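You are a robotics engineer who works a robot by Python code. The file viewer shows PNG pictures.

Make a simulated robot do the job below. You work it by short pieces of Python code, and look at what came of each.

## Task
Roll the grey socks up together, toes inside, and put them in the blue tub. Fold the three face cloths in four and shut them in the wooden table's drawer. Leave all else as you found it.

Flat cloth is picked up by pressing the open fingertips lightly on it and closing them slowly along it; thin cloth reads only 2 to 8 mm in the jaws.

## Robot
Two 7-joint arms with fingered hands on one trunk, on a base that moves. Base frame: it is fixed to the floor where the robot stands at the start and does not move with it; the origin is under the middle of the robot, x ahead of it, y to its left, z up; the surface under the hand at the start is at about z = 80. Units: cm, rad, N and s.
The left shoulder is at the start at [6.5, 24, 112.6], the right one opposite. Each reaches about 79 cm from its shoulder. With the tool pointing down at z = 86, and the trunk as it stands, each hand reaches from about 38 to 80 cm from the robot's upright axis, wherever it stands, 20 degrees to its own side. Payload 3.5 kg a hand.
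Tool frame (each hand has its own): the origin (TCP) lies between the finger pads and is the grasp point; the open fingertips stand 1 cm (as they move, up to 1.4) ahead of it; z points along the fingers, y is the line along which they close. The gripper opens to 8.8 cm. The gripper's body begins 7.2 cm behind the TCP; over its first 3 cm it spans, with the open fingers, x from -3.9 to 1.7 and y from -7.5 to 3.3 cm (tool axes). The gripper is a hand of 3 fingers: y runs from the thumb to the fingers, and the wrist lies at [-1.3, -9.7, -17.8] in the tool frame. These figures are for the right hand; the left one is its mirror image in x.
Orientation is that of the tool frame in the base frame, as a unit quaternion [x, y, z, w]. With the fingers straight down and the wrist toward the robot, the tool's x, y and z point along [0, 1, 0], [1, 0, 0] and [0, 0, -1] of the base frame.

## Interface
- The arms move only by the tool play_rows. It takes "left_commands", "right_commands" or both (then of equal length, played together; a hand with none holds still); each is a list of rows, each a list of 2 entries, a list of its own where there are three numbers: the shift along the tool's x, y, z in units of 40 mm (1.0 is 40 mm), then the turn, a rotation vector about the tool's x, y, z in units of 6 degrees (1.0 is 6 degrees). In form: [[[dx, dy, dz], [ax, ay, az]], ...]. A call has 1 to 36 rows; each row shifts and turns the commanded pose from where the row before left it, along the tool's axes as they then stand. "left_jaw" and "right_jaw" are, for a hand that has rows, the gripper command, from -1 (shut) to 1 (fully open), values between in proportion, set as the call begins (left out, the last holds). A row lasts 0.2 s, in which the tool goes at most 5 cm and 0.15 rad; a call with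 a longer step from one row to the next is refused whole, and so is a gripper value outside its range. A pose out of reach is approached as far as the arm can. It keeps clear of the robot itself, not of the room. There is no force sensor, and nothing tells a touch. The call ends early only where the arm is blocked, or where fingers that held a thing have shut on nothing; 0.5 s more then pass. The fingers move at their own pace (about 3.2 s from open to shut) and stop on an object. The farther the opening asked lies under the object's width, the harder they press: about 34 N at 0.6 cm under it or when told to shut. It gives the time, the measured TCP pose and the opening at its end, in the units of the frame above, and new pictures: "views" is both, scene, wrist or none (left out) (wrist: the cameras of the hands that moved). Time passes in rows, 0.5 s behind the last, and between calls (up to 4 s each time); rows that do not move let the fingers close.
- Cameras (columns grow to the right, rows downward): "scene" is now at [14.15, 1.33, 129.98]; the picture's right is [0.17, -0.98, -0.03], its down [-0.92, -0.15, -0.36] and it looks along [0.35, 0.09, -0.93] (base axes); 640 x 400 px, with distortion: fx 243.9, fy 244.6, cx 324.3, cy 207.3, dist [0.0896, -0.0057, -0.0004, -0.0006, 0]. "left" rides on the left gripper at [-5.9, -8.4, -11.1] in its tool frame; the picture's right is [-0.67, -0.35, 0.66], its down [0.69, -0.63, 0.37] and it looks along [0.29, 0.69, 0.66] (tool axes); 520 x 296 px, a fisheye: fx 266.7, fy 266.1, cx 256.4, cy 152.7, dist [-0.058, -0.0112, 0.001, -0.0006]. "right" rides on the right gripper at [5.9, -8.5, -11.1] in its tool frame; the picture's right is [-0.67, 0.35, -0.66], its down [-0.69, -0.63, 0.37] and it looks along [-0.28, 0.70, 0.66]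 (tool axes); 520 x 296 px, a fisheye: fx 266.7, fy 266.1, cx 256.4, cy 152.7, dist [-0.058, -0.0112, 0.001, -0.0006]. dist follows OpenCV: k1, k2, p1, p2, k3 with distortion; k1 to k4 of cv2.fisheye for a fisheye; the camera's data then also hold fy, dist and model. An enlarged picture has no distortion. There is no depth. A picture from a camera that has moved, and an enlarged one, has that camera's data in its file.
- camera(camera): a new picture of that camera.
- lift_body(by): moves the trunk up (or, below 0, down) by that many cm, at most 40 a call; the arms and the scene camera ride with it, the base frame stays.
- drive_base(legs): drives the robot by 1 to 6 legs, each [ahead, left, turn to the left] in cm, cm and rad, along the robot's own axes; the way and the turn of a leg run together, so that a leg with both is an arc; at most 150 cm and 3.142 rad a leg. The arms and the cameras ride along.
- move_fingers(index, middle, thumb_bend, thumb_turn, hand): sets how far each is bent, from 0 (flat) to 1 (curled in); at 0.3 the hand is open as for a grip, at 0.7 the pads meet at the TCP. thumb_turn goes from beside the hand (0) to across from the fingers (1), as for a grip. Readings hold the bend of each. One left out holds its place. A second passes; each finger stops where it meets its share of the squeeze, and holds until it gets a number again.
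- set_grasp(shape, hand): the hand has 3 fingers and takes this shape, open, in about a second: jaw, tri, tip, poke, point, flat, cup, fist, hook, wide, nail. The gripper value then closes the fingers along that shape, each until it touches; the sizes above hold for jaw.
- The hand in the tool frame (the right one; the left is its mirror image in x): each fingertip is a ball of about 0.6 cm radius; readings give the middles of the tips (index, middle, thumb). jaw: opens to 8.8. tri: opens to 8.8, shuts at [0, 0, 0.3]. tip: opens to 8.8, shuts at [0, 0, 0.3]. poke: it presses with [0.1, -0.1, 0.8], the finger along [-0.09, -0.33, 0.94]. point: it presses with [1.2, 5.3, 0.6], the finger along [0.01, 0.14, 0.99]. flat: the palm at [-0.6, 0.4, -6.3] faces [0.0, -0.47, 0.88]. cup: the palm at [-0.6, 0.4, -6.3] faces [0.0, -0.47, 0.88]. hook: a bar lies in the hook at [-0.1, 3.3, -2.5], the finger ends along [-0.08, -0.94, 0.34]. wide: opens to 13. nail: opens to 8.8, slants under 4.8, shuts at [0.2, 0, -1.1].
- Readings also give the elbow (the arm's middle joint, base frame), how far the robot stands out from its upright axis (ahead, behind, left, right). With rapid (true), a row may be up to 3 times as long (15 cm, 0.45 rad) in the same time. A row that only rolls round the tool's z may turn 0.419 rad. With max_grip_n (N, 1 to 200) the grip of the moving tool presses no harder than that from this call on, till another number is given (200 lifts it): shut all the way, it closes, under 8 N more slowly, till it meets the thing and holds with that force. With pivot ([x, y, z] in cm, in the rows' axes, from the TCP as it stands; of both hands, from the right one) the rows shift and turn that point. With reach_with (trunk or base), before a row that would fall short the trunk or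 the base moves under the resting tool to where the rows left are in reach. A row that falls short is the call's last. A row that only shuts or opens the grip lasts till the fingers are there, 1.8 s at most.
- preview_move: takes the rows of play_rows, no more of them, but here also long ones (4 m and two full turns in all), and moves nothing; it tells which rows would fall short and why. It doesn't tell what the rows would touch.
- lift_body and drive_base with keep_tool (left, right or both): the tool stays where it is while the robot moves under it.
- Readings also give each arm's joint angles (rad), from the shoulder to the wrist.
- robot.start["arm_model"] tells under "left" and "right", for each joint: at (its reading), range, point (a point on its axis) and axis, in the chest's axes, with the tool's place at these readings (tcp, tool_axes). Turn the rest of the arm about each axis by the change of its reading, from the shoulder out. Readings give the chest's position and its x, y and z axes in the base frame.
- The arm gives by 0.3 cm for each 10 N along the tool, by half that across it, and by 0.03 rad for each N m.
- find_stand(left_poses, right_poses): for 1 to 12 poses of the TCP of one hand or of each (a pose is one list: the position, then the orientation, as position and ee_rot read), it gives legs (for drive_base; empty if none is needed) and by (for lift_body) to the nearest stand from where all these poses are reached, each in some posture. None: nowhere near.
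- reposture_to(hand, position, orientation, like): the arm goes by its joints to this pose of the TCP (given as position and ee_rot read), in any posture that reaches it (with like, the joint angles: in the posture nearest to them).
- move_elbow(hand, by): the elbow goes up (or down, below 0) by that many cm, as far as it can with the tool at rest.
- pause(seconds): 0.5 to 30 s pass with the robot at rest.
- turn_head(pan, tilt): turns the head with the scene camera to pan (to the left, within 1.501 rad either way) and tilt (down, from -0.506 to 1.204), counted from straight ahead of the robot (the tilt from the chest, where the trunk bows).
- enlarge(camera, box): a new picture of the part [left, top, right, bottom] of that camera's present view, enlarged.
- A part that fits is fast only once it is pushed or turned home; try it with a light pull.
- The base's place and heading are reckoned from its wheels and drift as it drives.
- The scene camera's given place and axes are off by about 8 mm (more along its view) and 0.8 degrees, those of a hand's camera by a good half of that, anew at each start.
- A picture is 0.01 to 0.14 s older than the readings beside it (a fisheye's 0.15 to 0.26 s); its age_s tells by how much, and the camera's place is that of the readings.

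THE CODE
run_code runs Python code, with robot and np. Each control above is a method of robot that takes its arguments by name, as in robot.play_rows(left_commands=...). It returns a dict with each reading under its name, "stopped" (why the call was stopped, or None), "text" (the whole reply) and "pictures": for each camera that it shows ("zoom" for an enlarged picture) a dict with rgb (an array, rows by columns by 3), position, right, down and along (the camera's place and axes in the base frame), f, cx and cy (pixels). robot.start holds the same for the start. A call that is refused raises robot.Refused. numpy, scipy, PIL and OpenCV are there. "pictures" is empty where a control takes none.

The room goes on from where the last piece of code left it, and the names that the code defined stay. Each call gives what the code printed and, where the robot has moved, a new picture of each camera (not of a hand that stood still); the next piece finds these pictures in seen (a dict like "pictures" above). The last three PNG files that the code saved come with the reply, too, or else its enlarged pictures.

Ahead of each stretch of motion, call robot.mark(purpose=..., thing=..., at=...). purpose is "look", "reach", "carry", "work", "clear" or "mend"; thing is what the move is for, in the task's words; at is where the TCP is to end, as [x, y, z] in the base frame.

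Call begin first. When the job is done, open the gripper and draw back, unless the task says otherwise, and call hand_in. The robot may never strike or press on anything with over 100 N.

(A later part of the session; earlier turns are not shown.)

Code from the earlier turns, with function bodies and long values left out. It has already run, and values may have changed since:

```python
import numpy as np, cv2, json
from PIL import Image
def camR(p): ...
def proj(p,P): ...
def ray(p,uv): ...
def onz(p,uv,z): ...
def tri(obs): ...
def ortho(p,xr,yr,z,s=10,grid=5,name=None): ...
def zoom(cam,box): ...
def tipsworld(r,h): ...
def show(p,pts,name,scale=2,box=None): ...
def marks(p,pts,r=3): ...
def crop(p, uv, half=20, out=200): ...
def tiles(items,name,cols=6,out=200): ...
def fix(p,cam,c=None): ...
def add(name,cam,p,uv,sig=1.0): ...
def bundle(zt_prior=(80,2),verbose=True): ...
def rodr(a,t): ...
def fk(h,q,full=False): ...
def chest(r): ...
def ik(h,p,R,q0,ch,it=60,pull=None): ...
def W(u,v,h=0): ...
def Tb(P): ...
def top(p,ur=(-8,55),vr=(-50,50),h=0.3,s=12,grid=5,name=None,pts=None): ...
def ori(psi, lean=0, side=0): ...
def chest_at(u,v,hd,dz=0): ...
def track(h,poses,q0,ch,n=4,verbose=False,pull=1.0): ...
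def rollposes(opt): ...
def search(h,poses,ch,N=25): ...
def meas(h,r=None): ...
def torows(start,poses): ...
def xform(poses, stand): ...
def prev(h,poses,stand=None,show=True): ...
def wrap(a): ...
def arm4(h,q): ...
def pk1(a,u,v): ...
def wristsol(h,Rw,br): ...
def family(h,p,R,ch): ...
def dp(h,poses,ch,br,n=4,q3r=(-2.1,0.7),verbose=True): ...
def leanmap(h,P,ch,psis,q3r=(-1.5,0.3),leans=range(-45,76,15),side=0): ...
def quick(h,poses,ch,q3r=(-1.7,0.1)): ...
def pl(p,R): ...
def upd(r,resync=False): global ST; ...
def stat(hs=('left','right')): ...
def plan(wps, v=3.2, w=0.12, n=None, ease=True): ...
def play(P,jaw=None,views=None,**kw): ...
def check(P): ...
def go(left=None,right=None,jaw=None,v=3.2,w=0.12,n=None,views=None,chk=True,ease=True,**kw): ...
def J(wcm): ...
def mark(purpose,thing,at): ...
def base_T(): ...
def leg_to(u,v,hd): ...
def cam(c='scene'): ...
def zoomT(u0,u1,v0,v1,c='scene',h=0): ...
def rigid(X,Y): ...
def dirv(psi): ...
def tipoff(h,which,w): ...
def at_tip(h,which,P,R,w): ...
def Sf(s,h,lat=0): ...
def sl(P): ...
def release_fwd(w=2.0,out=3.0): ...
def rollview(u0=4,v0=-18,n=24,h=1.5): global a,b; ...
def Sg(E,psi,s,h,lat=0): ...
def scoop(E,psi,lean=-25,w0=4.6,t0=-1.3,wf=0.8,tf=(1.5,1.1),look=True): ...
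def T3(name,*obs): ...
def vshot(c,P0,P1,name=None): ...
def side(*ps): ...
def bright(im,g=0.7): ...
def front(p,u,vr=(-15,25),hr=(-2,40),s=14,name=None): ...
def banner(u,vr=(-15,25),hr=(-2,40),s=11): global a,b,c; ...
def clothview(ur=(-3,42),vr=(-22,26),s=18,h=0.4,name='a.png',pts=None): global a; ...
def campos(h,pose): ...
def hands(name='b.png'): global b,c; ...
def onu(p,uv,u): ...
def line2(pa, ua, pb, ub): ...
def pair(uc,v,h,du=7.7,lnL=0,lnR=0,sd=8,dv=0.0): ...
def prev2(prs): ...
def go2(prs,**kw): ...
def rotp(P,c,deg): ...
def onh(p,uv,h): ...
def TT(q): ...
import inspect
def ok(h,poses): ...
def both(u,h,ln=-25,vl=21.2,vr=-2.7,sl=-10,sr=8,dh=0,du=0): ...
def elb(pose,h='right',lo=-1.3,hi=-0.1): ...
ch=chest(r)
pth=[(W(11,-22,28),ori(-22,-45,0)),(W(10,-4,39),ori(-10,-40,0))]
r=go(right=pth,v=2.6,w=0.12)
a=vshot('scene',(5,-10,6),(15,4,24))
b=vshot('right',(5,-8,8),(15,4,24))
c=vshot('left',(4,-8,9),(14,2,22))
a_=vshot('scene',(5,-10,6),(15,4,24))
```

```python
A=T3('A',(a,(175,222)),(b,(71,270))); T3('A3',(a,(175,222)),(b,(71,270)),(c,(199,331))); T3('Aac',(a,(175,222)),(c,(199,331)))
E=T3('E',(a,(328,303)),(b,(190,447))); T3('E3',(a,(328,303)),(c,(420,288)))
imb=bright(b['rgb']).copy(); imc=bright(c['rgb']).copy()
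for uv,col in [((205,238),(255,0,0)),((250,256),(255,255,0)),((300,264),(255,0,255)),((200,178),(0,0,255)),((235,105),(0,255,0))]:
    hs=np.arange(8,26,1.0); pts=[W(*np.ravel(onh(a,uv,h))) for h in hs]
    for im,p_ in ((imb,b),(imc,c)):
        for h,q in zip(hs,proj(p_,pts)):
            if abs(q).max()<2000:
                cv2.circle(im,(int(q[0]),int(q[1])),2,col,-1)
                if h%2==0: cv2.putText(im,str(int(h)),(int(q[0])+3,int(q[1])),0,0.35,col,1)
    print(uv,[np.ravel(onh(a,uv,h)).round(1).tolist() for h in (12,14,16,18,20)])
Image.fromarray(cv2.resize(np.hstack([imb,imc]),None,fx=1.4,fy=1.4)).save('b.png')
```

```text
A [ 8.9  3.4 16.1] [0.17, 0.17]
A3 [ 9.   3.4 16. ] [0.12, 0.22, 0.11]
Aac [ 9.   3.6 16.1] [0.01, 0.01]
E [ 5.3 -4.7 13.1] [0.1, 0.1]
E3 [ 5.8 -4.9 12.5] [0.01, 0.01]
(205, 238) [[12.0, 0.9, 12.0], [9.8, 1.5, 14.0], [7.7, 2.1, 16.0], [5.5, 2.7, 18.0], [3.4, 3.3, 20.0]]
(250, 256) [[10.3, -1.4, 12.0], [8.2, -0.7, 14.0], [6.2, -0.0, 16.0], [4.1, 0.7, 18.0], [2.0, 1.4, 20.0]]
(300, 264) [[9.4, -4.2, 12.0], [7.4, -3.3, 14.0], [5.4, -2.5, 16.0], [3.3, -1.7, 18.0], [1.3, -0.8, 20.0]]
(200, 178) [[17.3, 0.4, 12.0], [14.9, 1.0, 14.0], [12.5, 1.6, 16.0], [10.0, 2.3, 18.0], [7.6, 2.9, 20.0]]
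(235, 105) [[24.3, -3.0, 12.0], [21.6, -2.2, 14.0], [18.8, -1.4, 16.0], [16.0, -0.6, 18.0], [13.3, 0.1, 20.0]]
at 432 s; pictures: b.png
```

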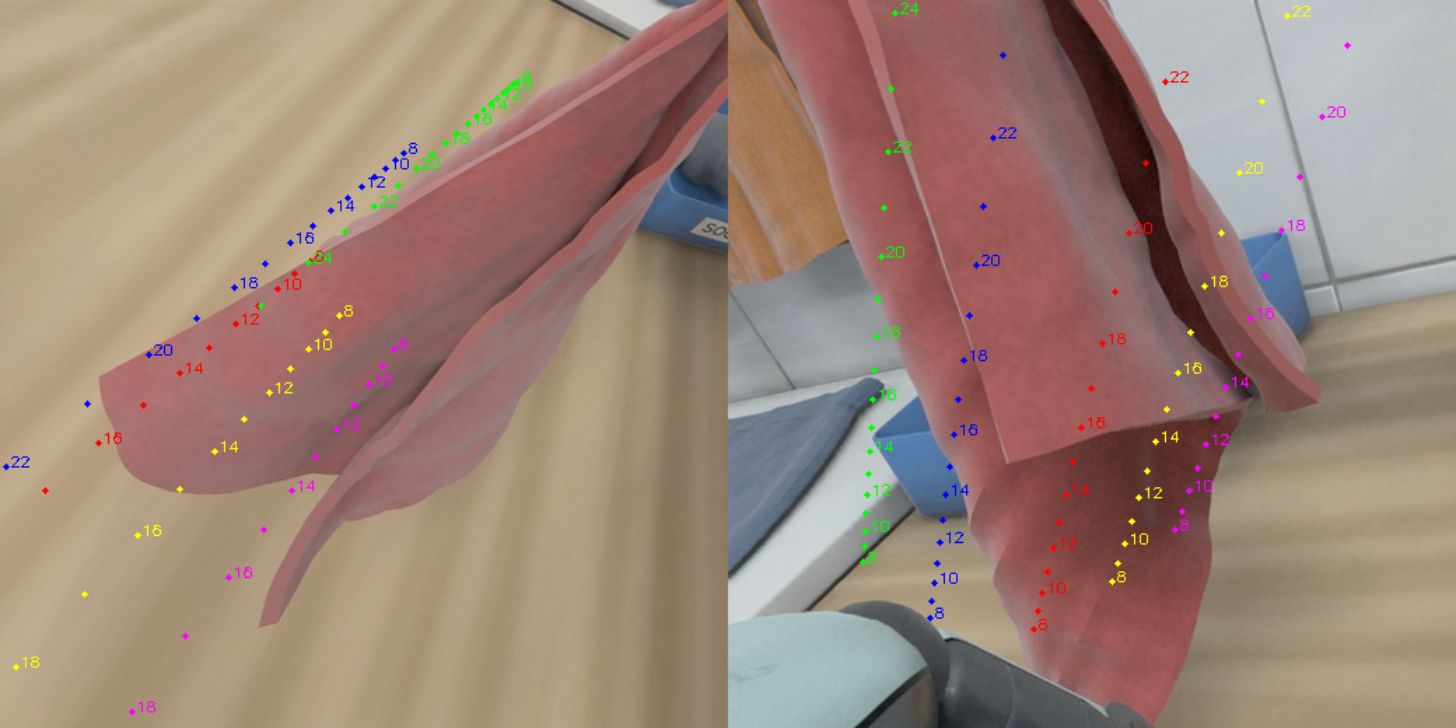

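```python
R=ori(-30,0,-74); tgt=W(8.1,1.75,17.4); pre=tgt-5*R[:,2]; print(Tb(pre))
base=[(W(5,12,17),ori(-38,-3,-52)),(pre,R),(tgt,R)]
print(ok('left',base)[:500])
print(ok('left',base+[(W(8,12,24),ori(-15,-12,-45)),(W(6,21,32),ori(0,-25,-15))])[:500])
for pose in base: 
    f=family('left',*pose,ch)
    print([(br,s[br][0].round(1).tolist()) for s in f[::4] if s for br in (-1,1) if s[br][1]>0.1 and s[br][0][2]<0.2])
```

```text
[10.5   5.91 18.78]
every row is in reach
left fingertips at the last pose, as now bent (base frame): [[40.8, -0.9, 98.0], [41.0, -0.6, 96.7], [37.8, 1.9, 97.6]]
left hand would fall short: row 13, 14, 15, 16, 17, 18, 19, 20, 21, 22 (row 13: joint 5, 7 at its end (1 is at the shoulder); short by 2.5 cm and 0.122 rad; another posture of the arm reaches the last pose; with reach_with the robot looks for a place from which the rows are in reach)
left fingertips at the last pose, as now bent (base frame): [[42.5, 19.5, 112.8], [42.7, 20.8, 112.5], [38.8, 20.1, 111.1]]
[(-1, [1.9, 0.8, -2.0, 1.5, -2.6, -0.6, -0.6]), (1, [1.9, 0.8, -2.0, 1.5, 0.2, 0.6, 2.2]), (-1, [1.4, 0.8, -1.2, 1.5, 2.4, -0.7, 0.4]), (-1, [1.0, 0.4, -0.4, 1.5, 1.9, -1.4, 0.8])]
[(-1, [1.8, 0.5, -2.0, 1.0, -2.2, -0.9, -0.5]), (1, [1.8, 0.5, -2.0, 1.0, 0.5, 0.9, 2.2]), (1, [1.4, 0.5, -1.2, 1.0, -0.6, 0.8, 2.8]), (-1, [1.1, 0.3, -0.4, 1.0, 2.1, -1.2, 0.6])]
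[(-1, [1.8, 0.5, -2.0, 1.1, -2.1, -0.8, -0.6]), (1, [1.8, 0.5, -2.0, 1.1, 0.7, 0.8, 2.1]), (-1, [1.1, 0.2, -0.4, 1.1, 1.9, -1.1, 0.6])]
at 432 s; pictures: scene
```

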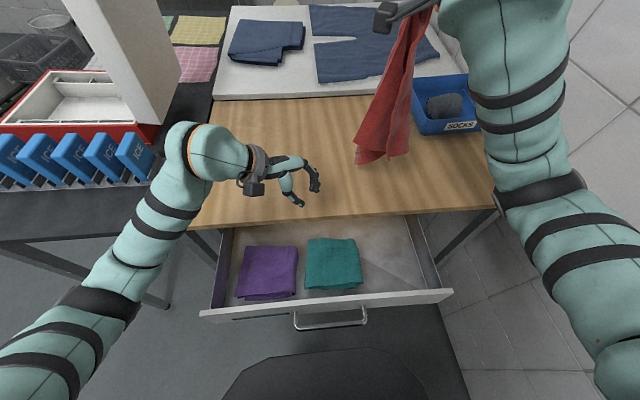

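```python
mark('reach','red face cloth',pre)
r=go(left=base[:2],v=2.6,w=0.12,jaw={'left':J(3.0)})
stat(); print(Tb(r['left_elbow']))
tail=[(W(8,12,24),ori(-15,-12,-45)),(W(6,21,32),ori(0,-25,-15))]
print(ok('left',[(tgt,R)]+tail)[:300])
a=vshot('scene',(5,-6,10),(15,10,24)); b=vshot('right',(5,-4,12),(14,9,22)); c=vshot('left',(5,-3,12),(12,6,21))
Image.fromarray(bright(marks(a,[tgt,A]))).save('a.png');Image.fromarray(bright(marks(b,[tgt,A]))).save('b.png');Image.fromarray(bright(marks(c,[tgt,A]))).save('c.png')
```

```text
left T [10.56  5.94 18.76] err [ 0.06  0.01 -0.02] rot err 0.002 w 3.08 q [ 1.08  0.05 -0.01  1.05 -2.22  1.48  3.  ]
right T [ 9.98 -3.97 38.98] err [-0.02  0.04 -0.02] rot err 0.003 w 0.0 q [ 1.22  0.55 -0.25  2.06  0.87 -2.27  1.48]
[-16.31  33.83  15.92]
left hand would fall short: row 5, 6, 7, 8, 9, 10, 11, 12, 13, 14 (row 5: joint 5, 7 at its end (1 is at the shoulder); short by 2.0 cm and 0.105 rad; another posture of the arm reaches the last pose; with reach_with the robot looks for a place from which the rows are in reach)
left fingertips at th
at 434 s; pictures: scene, left, a.png, b.png, c.png
```

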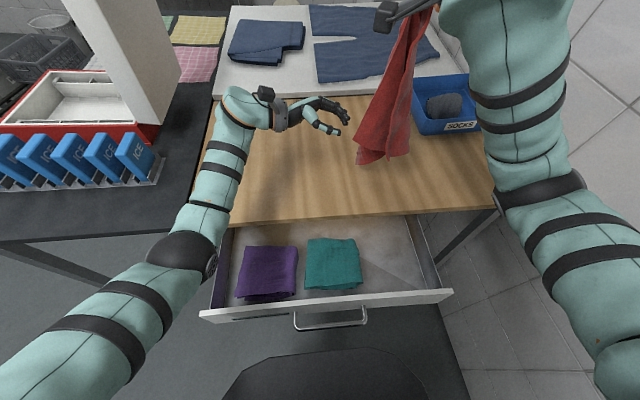

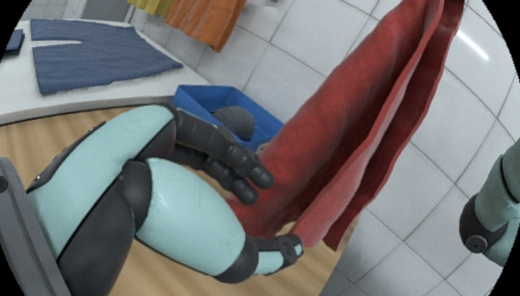

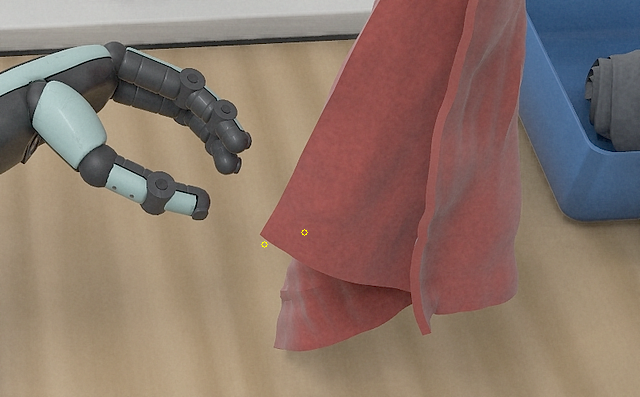

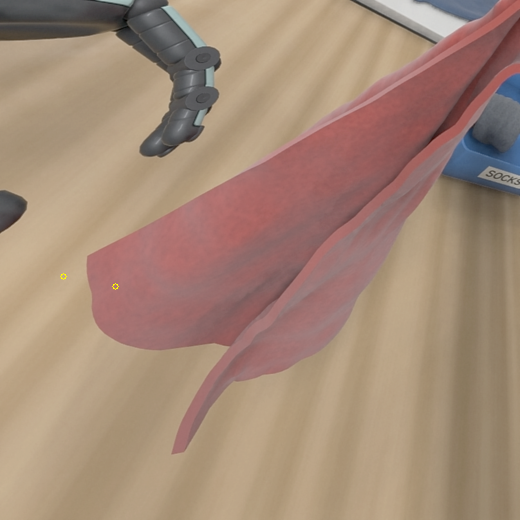

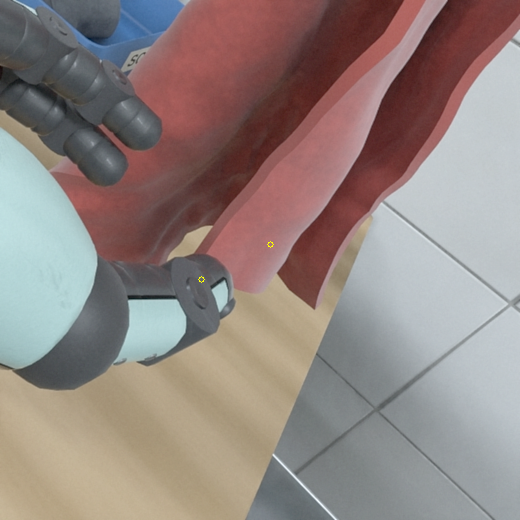

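```python
ch=chest(r)
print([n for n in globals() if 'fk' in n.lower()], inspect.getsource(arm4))
am=robot.start['arm_model']['left']; print(am.keys() if isinstance(am,dict) else am)
f=family('left',pre,R,ch)
for s in f:
    if s: print(s[1][0].round(2),s[-1][0][4:].round(2),Tb(s[1][2]).round(0))
```

```text
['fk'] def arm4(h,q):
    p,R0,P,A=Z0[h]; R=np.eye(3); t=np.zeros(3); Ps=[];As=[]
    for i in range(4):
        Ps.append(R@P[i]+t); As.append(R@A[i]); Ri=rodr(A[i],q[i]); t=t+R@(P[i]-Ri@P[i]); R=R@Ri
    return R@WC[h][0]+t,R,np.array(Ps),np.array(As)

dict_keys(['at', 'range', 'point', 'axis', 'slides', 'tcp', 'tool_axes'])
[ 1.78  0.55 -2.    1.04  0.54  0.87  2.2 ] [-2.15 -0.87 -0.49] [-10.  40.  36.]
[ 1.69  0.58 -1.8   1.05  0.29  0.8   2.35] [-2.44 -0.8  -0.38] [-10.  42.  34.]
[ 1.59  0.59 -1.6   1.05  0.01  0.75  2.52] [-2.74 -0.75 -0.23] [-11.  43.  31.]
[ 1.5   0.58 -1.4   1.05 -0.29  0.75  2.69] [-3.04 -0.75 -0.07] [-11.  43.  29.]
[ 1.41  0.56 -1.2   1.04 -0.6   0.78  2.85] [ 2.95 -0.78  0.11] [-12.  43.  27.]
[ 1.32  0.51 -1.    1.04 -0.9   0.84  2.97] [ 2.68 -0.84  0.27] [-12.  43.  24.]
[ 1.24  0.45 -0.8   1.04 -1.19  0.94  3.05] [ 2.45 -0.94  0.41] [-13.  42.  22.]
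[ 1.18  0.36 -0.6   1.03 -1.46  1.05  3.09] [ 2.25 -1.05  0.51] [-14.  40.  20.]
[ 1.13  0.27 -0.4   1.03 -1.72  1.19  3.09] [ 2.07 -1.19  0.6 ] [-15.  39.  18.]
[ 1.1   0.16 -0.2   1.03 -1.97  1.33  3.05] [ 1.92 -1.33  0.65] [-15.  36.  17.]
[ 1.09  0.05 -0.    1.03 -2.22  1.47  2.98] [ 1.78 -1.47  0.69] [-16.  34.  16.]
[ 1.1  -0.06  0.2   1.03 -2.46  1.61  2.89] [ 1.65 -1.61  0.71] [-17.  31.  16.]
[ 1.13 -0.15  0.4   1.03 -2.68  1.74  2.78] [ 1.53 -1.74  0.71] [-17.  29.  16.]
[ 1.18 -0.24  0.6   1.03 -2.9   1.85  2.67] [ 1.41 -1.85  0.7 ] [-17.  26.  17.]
at 434 s; pictures: none, as the robot has not moved
```

```python
q0=np.array(r['left_joints']) if 'left_joints' in r else None
print([k for k in r if 'left' in k])
for psi,sd in ((-30,-74),(-30,-84),(-30,-64),(-38,-74),(-42,-78)):
    f=family('left',pre,ori(psi,0,sd),ch); print(psi,sd,max((s[1][0][6]%(2*np.pi)) for s in f if s).round(2))
for ro in (-0.25,0.25):
    f=family('left',pre,R@rodr([0,0,1],ro),ch); print('roll',ro,max((s[1][0][6]%(2*np.pi)) for s in f if s).round(2))
```

```text
['left_position', 'left_ee_rot', 'left_grip_width', 'left_shape', 'left_bend', 'left_fingertips', 'left_joint angles', 'left_elbow', "left joints allow a turn about the tool's z of", 'trunk travel left (down, up)']
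-30 -74 3.09
-30 -84 3.01
-30 -64 3.18
-38 -74 2.82
-42 -78 2.62
roll -0.25 3.45
roll 0.25 2.68
at 434 s; pictures: none, as the robot has not moved
```

```python
q0=np.array(r['left_joint angles']); q1=np.array([1.78,0.55,-2.0,1.04,0.54,0.87,2.2])
for s in np.linspace(0,1,9):
    p_,R_=fk('left',q0+(q1-q0)*s); print(round(s,2),Tb(ch[1]@p_+ch[0]).round(1))
```

```text
0.0 [10.2  5.8 19.1]
0.12 [ 5.9  1.5 23.1]
0.25 [ 1.7 -1.3 25. ]
0.38 [-1.4 -2.9 25.4]
0.5 [-2.8 -3.4 24.8]
0.62 [-2.2 -3.  23.5]
0.75 [ 0.4 -1.6 21.9]
0.88 [ 4.9  1.3 20.1]
1.0 [10.8  6.2 18.9]
at 434 s; pictures: none, as the robot has not moved
```

```python
A=T3('A',(a,(260,234)),(b,(87,256)))
R=ori(-40,0,-74); tgt=W(8.3,1.65,17.45); pre=tgt-4.4*R[:,2]
r=go(left=[(pre,R)],v=1.5,w=0.1)
r=robot.move_elbow(hand='left',by=19); upd(r); stat(); print(Tb(r['left_elbow']),r['stopped'])
print(ok('left',[(tgt,R)]+tail)[:300])
a=vshot('scene',(5,-6,10),(15,10,24)); b=vshot('right',(5,-4,12),(14,9,22)); c=vshot('left',(5,-3,12),(12,6,21))
Image.fromarray(bright(marks(a,[tgt,A]))).save('a.png');Image.fromarray(bright(marks(b,[tgt,A]))).save('b.png');Image.fromarray(bright(marks(c,[tgt,A]))).save('c.png')
```

```text
A [ 9.5  3.4 16.1] [0.13, 0.13]
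left T [11.09  4.9  18.75] err [ 0.07 -0.    0.08] rot err 0.007 w 3.08 q [ 1.66  0.39 -1.77  0.65 -0.    1.2   2.37]
right T [ 9.99 -3.98 38.96] err [-0.01  0.02 -0.04] rot err 0.003 w 0.0 q [ 1.22  0.55 -0.25  2.06  0.87 -2.28  1.48]
[-10.44  36.34  31.12] None
every row is in reach
left fingertips at the last pose, as now bent (base frame): [[42.6, 19.4, 112.9], [42.8, 20.8, 112.6], [38.7, 20.1, 111.1]]
at 438 s; pictures: scene, left, a.png, b.png, c.png
```

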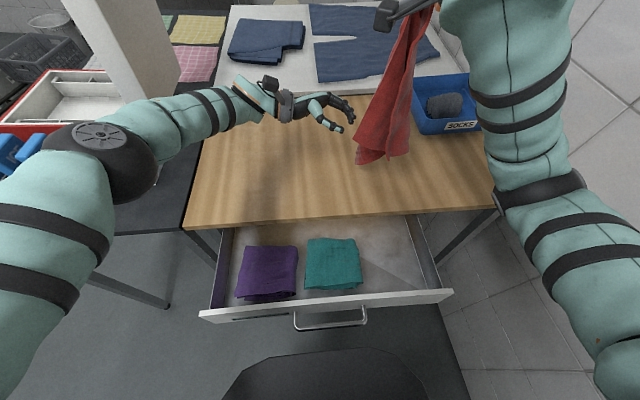

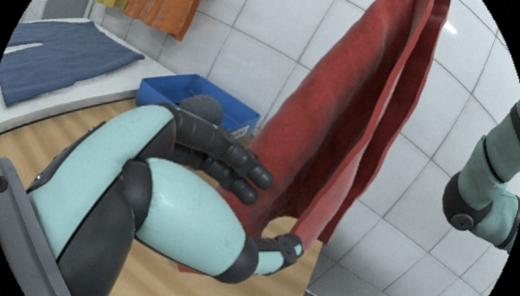

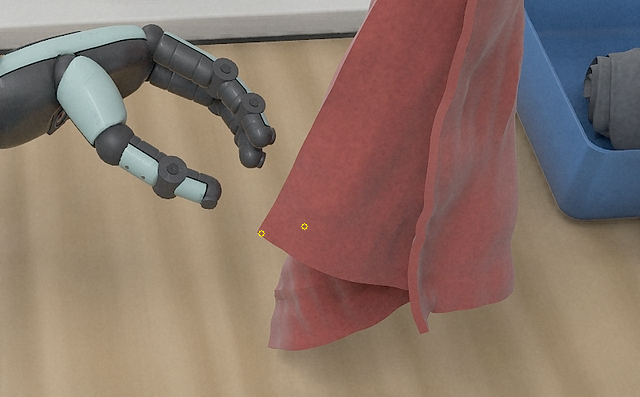

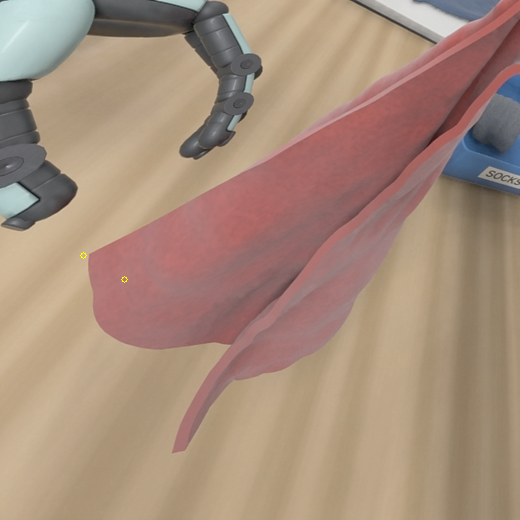

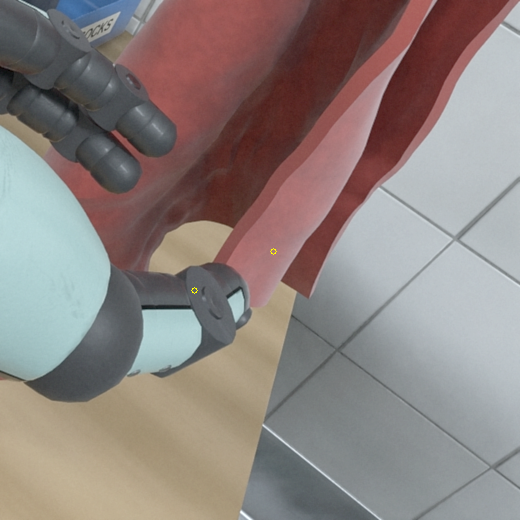

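```python
tgt=W(8.45,1.75,17.45)
mark('reach','red face cloth',tgt)
r=go(left=[(tgt,R)],v=1.2)
a=vshot('scene',(5,-4,12),(14,8,22)); b=vshot('right',(5,-4,12),(14,9,22)); c=vshot('left',(5,-3,12),(12,6,21))
Image.fromarray(bright(marks(a,[tgt]))).save('a.png');Image.fromarray(bright(np.hstack([marks(b,[tgt]),marks(c,[tgt])]))).save('b.png')
```

```text
at 439 s; pictures: scene, left, a.png, b.png
```

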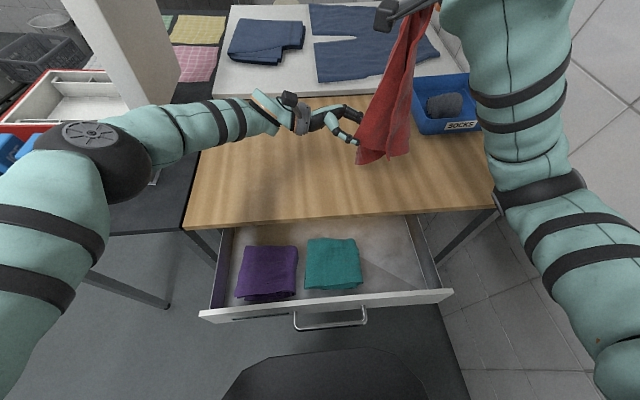

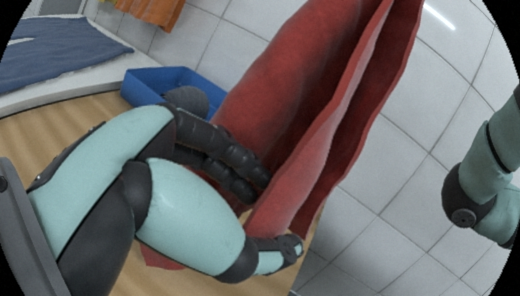

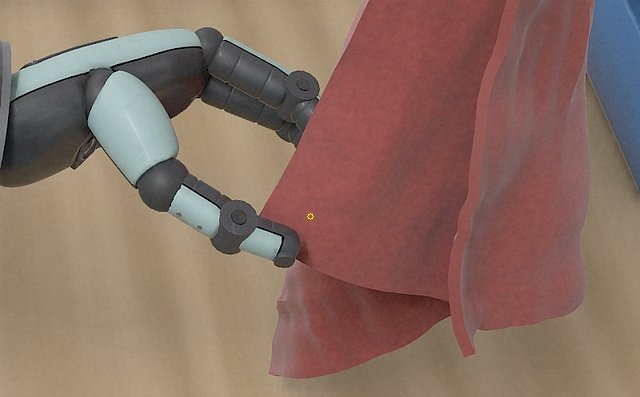

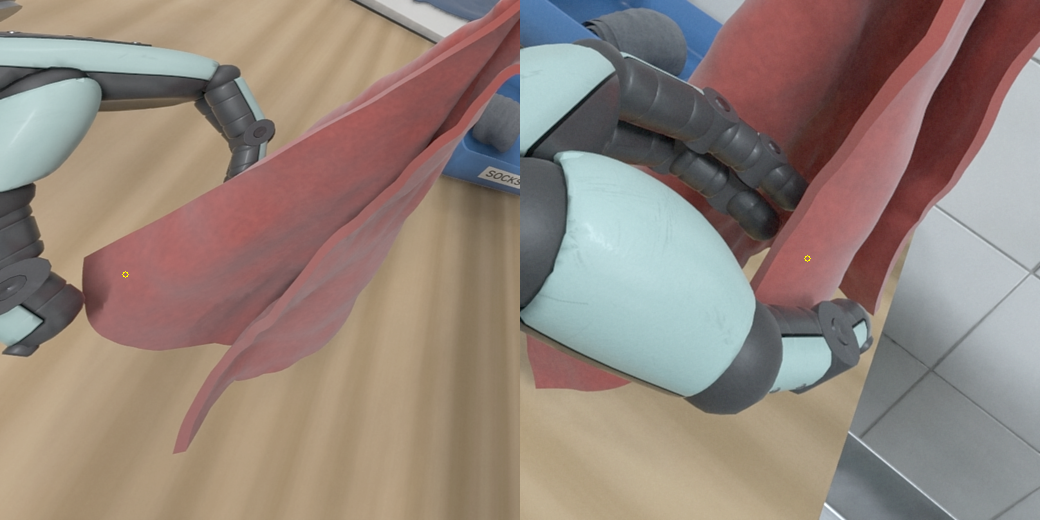

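```python
r=go(left=[(tgt,R)],n=6,jaw={'left':-1},max_grip_n=10)
print(Tb(tipsworld(r,'left')).round(1))
c=vshot('left',(5,-3,12),(12,6,21)); Image.fromarray(bright(c['rgb'])).save('c.png')
tp=tipsworld(r,'left'); gap=np.linalg.norm(tp[2]-tp[:2].mean(0)); print(gap)
if gap>0.6:
    mark('work','red face cloth',W(6,19.6,32))
    r=go(left=[(W(8,12,23.5),ori(-18,-12,-48)),(W(6,19.6,32),ori(0,-25,-15))],right=[(W(8,-3.5,36.5),ori(-5,-34,5)),(W(6,-3,32),ori(0,-25,10))],v=2.2,w=0.11)
    stat(); banner(6,vr=(-10,28))
```

```text
[[ 8.3  1.1 17.7]
 [ 8.4  1.5 16.5]
 [ 7.4  2.1 17.4]]
1.2258058573852553
left T [ 6.03 19.61 31.98] err [ 0.03  0.   -0.02] rot err 0.005 w 0.0 q [ 2.54  0.97 -2.1   2.11  1.16 -1.08  2.5 ]
right T [ 5.99 -2.9  32.01] err [0.01 0.1  0.01] rot err 0.003 w 0.0 q [ 1.04  0.45 -0.05  2.18  1.24 -2.42  1.56]
at 448 s; pictures: scene, right, left, c.png, a.png, b.png
```

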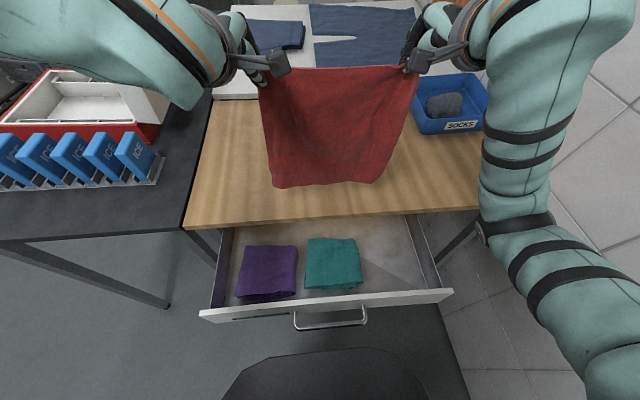

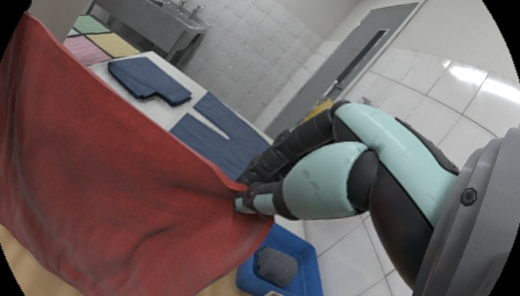

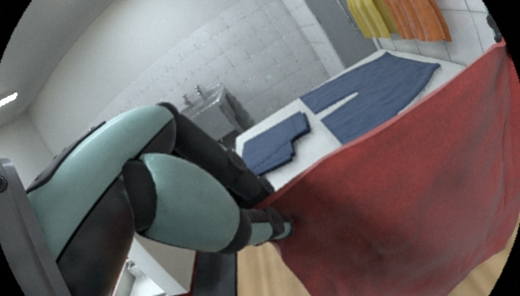

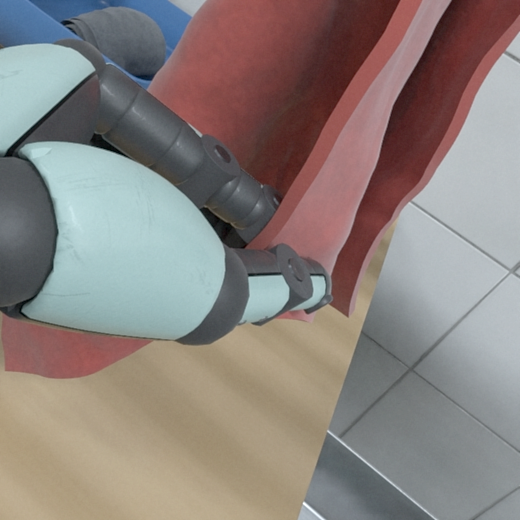

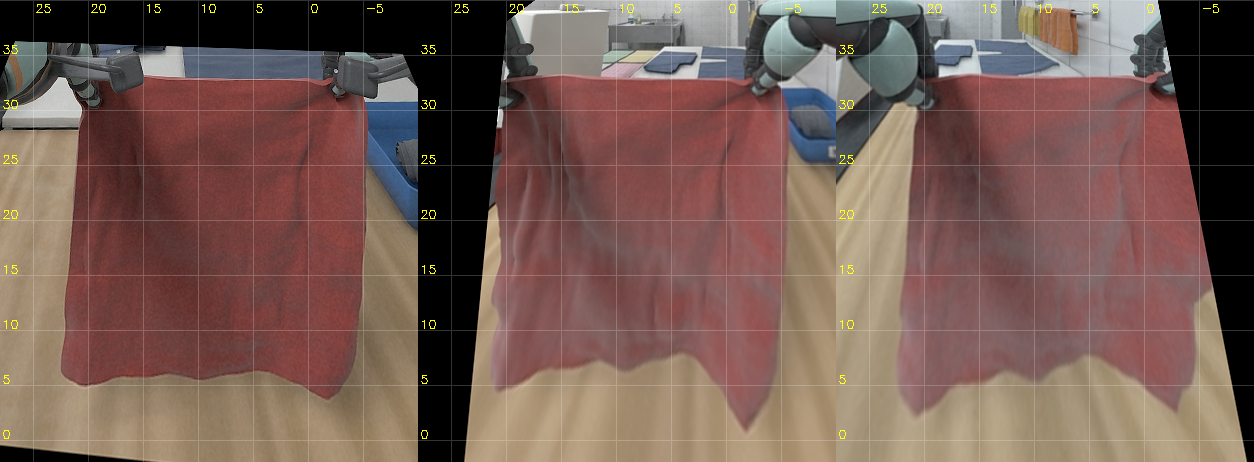

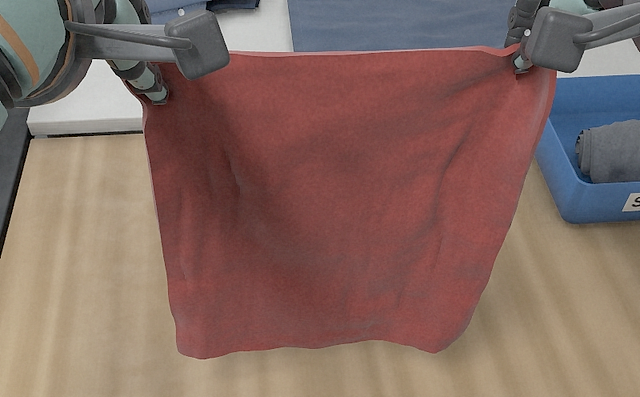

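```python
a=vshot('scene',(2,-6,3),(10,23,14)); b=vshot('right',(2,-7,3),(10,3,14)); c=vshot('left',(2,15,3),(10,25,14))
b2=vshot('right',(2,14,3),(10,24,12)); c2=vshot('left',(2,-7,3),(10,3,12))
Image.fromarray(bright(a['rgb'])).save('a.png');Image.fromarray(bright(np.hstack([c['rgb'],b2['rgb']]))).save('b.png');Image.fromarray(bright(np.hstack([c2['rgb'],b['rgb']]))).save('c.png')
```

```text
at 448 s; pictures: a.png, b.png, c.png
```

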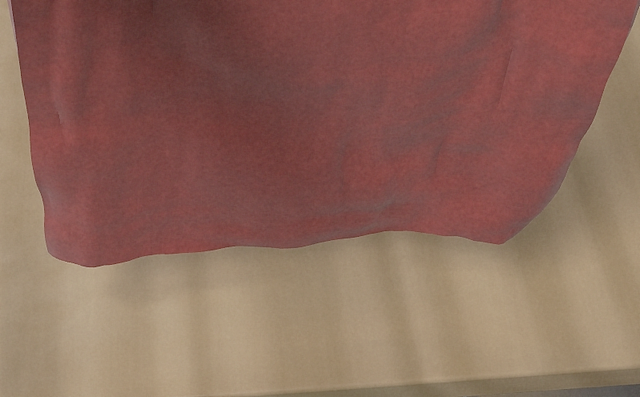

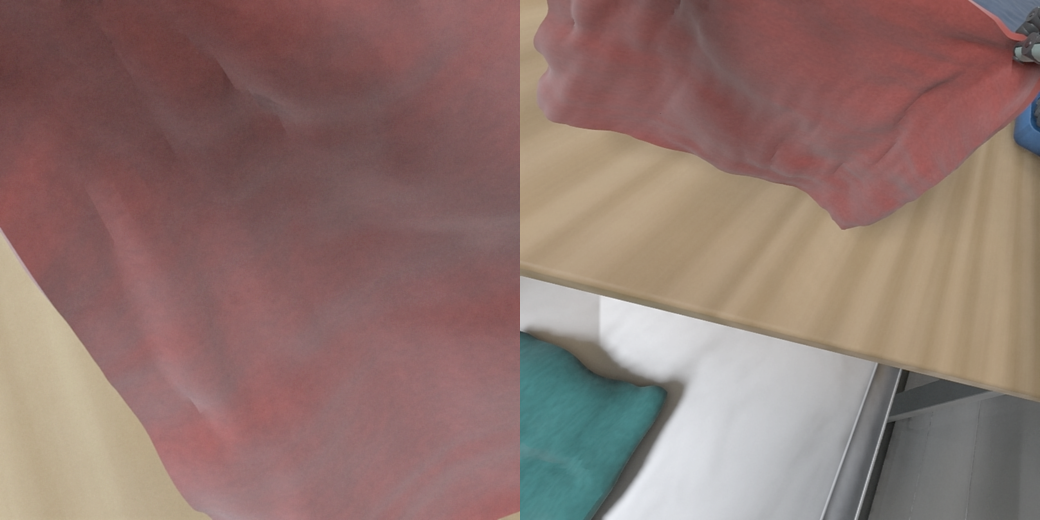

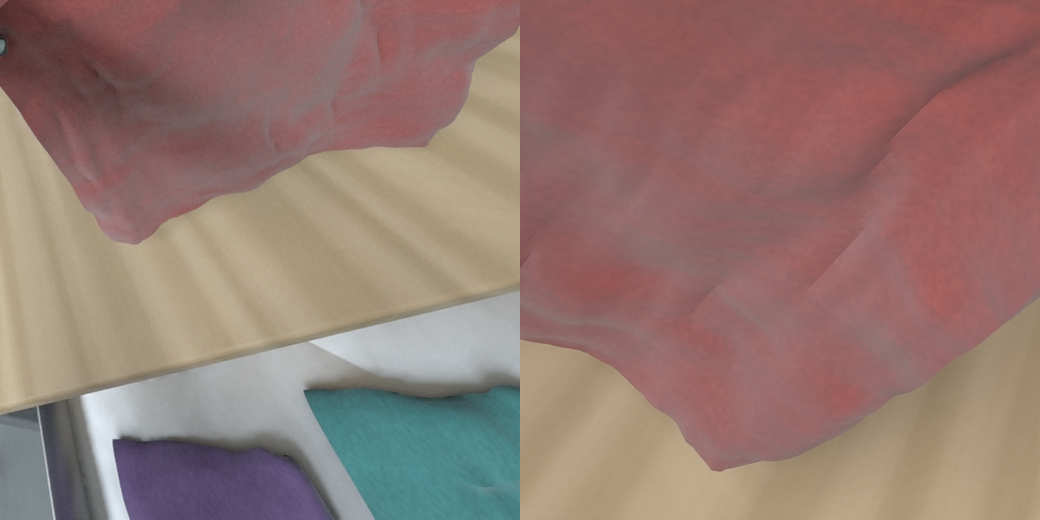

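```python
kw=dict(vl=19.7,vr=-3.1)
path=[both(-2,31.5,**kw),both(-5,29,**kw),both(-5,24.2,**kw),both(3,22.8,**kw),both(11.5,19.5,**kw),both(18,15.2,**kw),both(23.2,10.3,sl=-5,sr=5,**kw)]
P=plan({'left':[p[0] for p in path],'right':[p[1] for p in path]},1.8,0.1); print(check(P),len(P['left']))
for p in path: print(elb(p[1],lo=-0.5,hi=0.3))
```

```text
PREVIEW ['right hand would fall short: row 7, 8, 9, 10 (row 7: joint 4, 6 at its end (1 is at the shoulder); short by 2.1 cm and 0.0 rad; another posture of the arm reaches the last pose; with reach_with the robot looks for a place from which the rows are in reach)']
False 29
[(-0.4, 0.05, -31.1, 29), (-0.0, -0.28, -14.8, 16)]
[(-0.4, -0.08, -31.7, 28), (-0.0, -0.28, -12.3, 13)]
[(-0.4, -0.12, -30.8, 21), (-0.0, -0.11, -7.6, 7)]
[(-0.4, 0.17, -28.7, 19), (-0.0, 0.18, -11.5, 8)]
[(-0.4, 0.51, -25.2, 17), (-0.0, 0.52, -12.4, 9)]
[(-0.4, 0.83, -21.9, 15), (-0.0, 0.58, -12.2, 10)]
[(-0.4, 0.87, -18.2, 15), (-0.0, 0.57, -11.1, 12)]
at 448 s; pictures: scene
```

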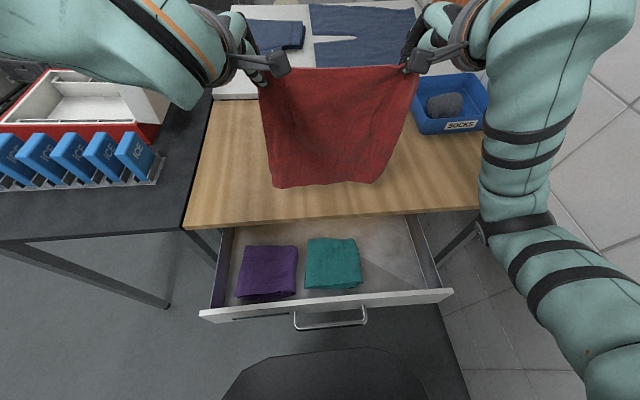

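```python
for ln,u0 in ((-12,-4.5),(-5,-4.5),(-15,-3.5)):
    path=[both(-1.5,31,(ln-25)/2,**kw),both(u0,28.5,ln,**kw),both(u0,24.2,ln,**kw),both(3,22.8,-18,**kw),both(11.5,19.5,**kw),both(18,15.2,**kw),both(23.2,10.3,sl=-5,sr=5,**kw)]
    P=plan({'left':[p[0] for p in path],'right':[p[1] for p in path]},1.8,0.1); print(ln,u0,check(P),len(P['left']))
    print([elb(p[1],lo=-0.9,hi=-0.1) for p in path[:3]])
```

```text
-12 -4.5 True 28
[[(-0.8, 0.11, -33.7, 39), (-0.4, 0.13, -30.9, 30)], [(-0.8, 0.05, -34.2, 39), (-0.4, 0.07, -31.6, 30)], [(-0.8, 0.01, -34.5, 35), (-0.4, 0.03, -31.5, 25)]]
-5 -4.5 True 28
[[(-0.8, 0.16, -33.5, 39), (-0.4, 0.17, -30.7, 30)], [(-0.8, 0.14, -33.8, 39), (-0.4, 0.16, -31.2, 30)], [(-0.8, 0.09, -34.2, 36), (-0.4, 0.11, -31.2, 26)]]
-15 -3.5 True 27
[[(-0.8, 0.1, -33.8, 39), (-0.4, 0.11, -30.9, 30)], [(-0.8, 0.05, -34.2, 38), (-0.4, 0.07, -31.4, 29)], [(-0.8, 0.01, -34.4, 35), (-0.4, 0.03, -31.2, 24)]]
at 448 s; pictures: scene
```

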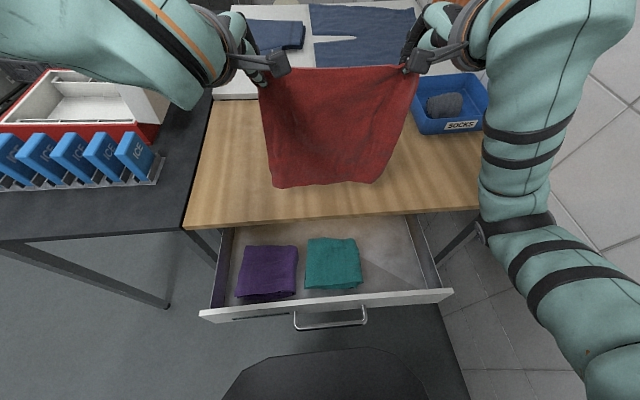

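```python
ln,u0=-8,-4.5
path=[both(-1.5,31,(ln-25)/2,**kw),both(u0,28.5,ln,**kw),both(u0,24.2,ln,**kw),both(3,22.8,-18,**kw),both(11.5,19.5,**kw),both(18,15.2,**kw),both(23.2,10.3,sl=-5,sr=5,**kw)]
mark('work','red face cloth',path[-1][0][0])
r=go2(path,v=1.8,w=0.1)
stat(); print(Tb(r['right_elbow'])); clothview(ur=(-4,28),vr=(-11,27),s=22)
```

```text
left T [23.29 19.69 10.36] err [ 0.09 -0.03  0.06] rot err 0.003 w 0.0 q [ 1.89  0.52 -2.09  1.26  0.76 -0.83  2.33]
right T [23.15 -3.01 10.26] err [-0.04  0.1  -0.04] rot err 0.002 w 0.0 q [ 0.96  0.54 -0.5   1.39  0.5  -1.1   1.1 ]
[-17.68 -19.73  16.42]
at 454 s; pictures: scene, right, left, a.png
```

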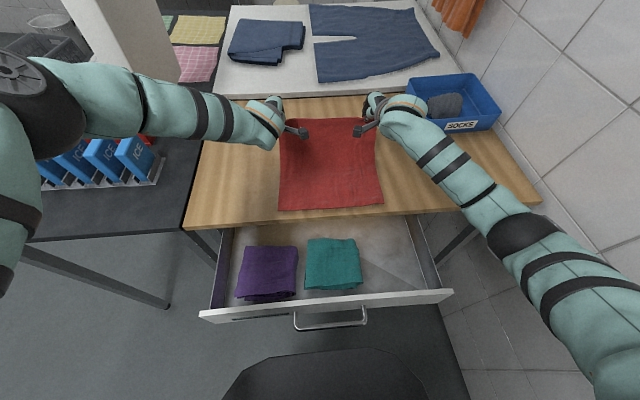

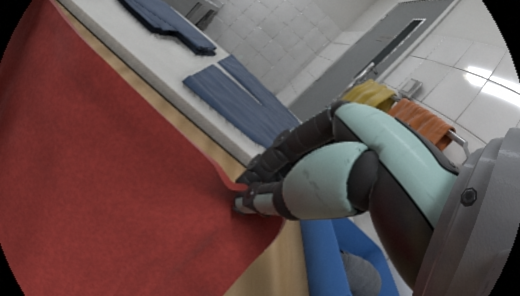

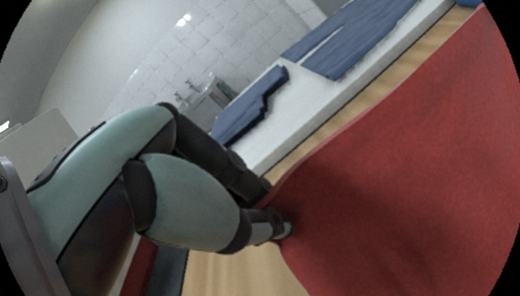

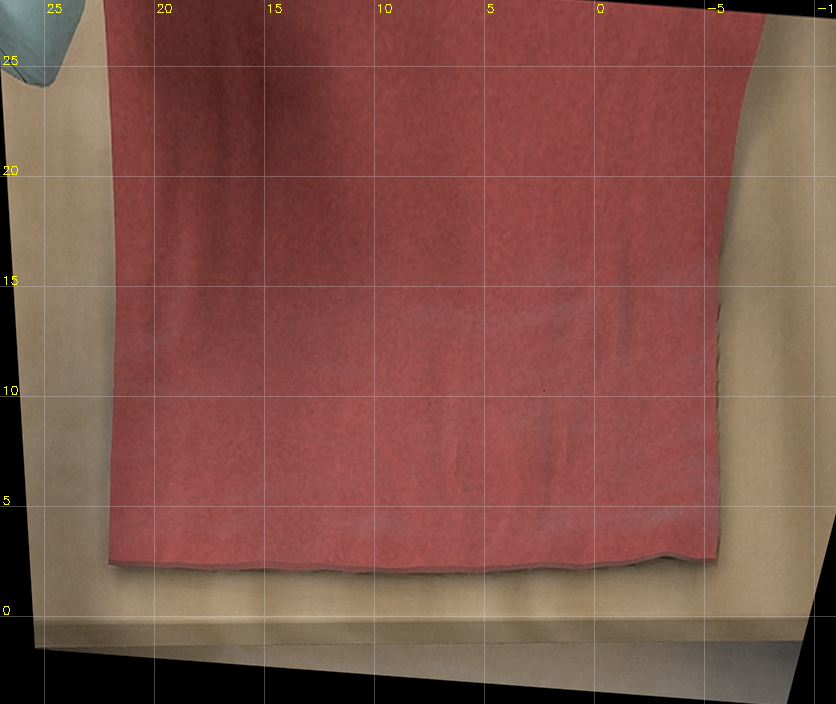

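```python
kw=dict(vl=20.25,vr=-2.6,sl=-3,sr=3)
path=[both(17.5,10.9,-27,vl=19.9,vr=-2.9,sl=-4,sr=4),both(10.8,9.2,-33,**kw),both(5.8,5.3,-40,**kw),both(3.3,2.4,-43,**kw)]
mark('work','red face cloth',path[-1][0][0])
r=go2(path,v=1.6,w=0.1)
stat(); print(Tb(r['right_elbow'])); clothview(ur=(-4,24),vr=(-11,27),s=22); hands()
```

```text
left T [ 3.37 20.32  2.42] err [0.08 0.05 0.02] rot err 0.008 w 0.0 q [ 1.18  0.66 -1.66  1.94  0.22 -1.95  2.63]
right T [ 3.22 -2.45  2.34] err [-0.05  0.16 -0.06] rot err 0.003 w 0.0 q [ 0.27  0.56 -0.62  2.04 -0.4  -1.06  1.53]
[-36.39 -24.28   6.22]
at 458 s; pictures: scene, right, left, a.png, b.png
```

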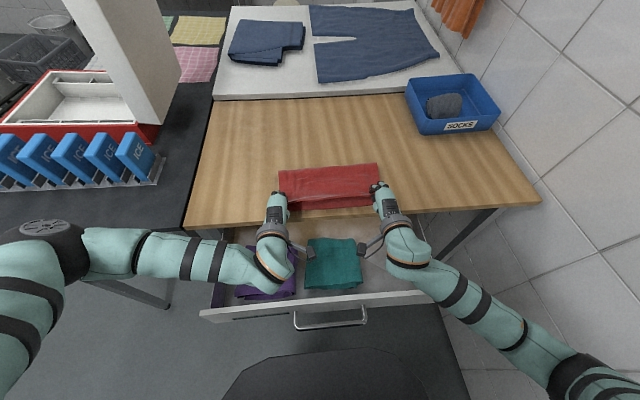

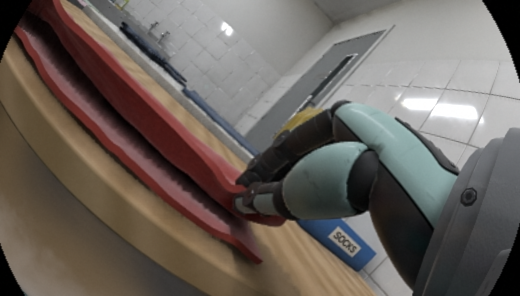

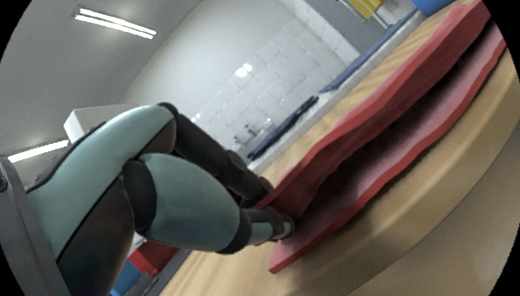

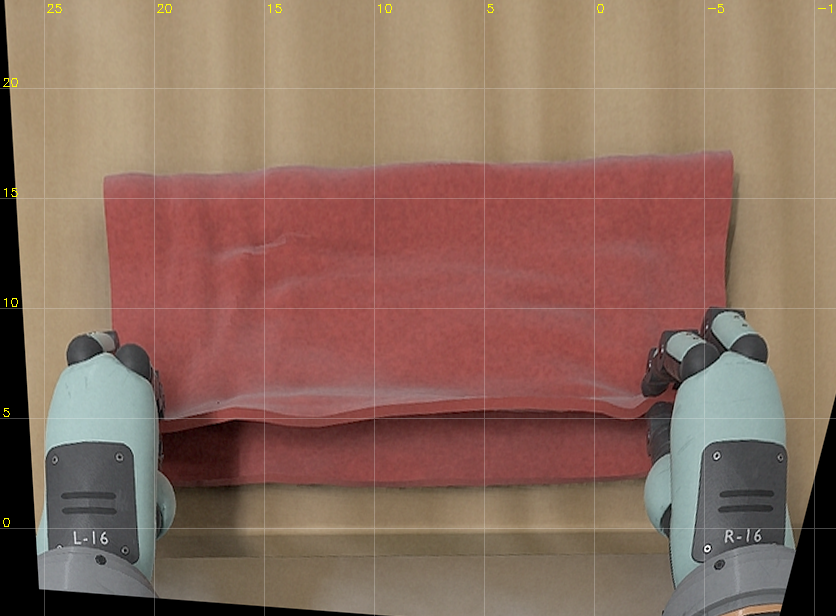

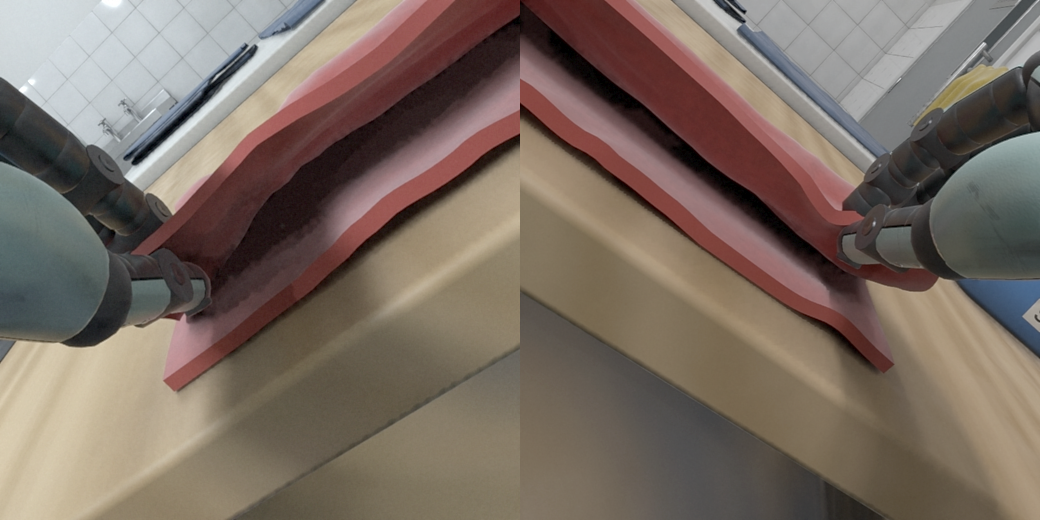

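```python
mark('clear','red face cloth',W(1,20.5,10))
r=go2([both(2.7,2.3,-44,du=0.7,**kw)],n=3)
r=go2([both(2.6,2.3,-44,du=0.7,**kw)],n=3,jaw={'left':J(1.8),'right':J(1.8)})
r=go2([both(0.4,2.6,-44,du=0.7,**kw),both(-1.4,4.2,-40,du=0.5,**kw),((W(0.5,21,10),ori(-25,-20,0)),(W(2.5,-5,10),ori(25,-20,0)))],v=[1.2,1.8,3],w=0.12)
stat(); print(Tb(r['right_elbow'])); clothview(ur=(-4,24),vr=(-11,27),s=22); hands()
```

```text
left T [ 0.54 21.07  9.99] err [ 0.05  0.06 -0.01] rot err 0.006 w 1.87 q [ 1.59  1.04 -1.7   2.25  0.54 -1.17  2.03]
right T [ 2.46 -4.89  9.95] err [-0.02  0.12 -0.05] rot err 0.006 w 2.0 q [ 0.6   1.1  -0.55  2.2   0.85 -1.05  1.01]
[-28.98 -34.6   20.12]
at 462 s; pictures: scene, right, left, a.png, b.png
```

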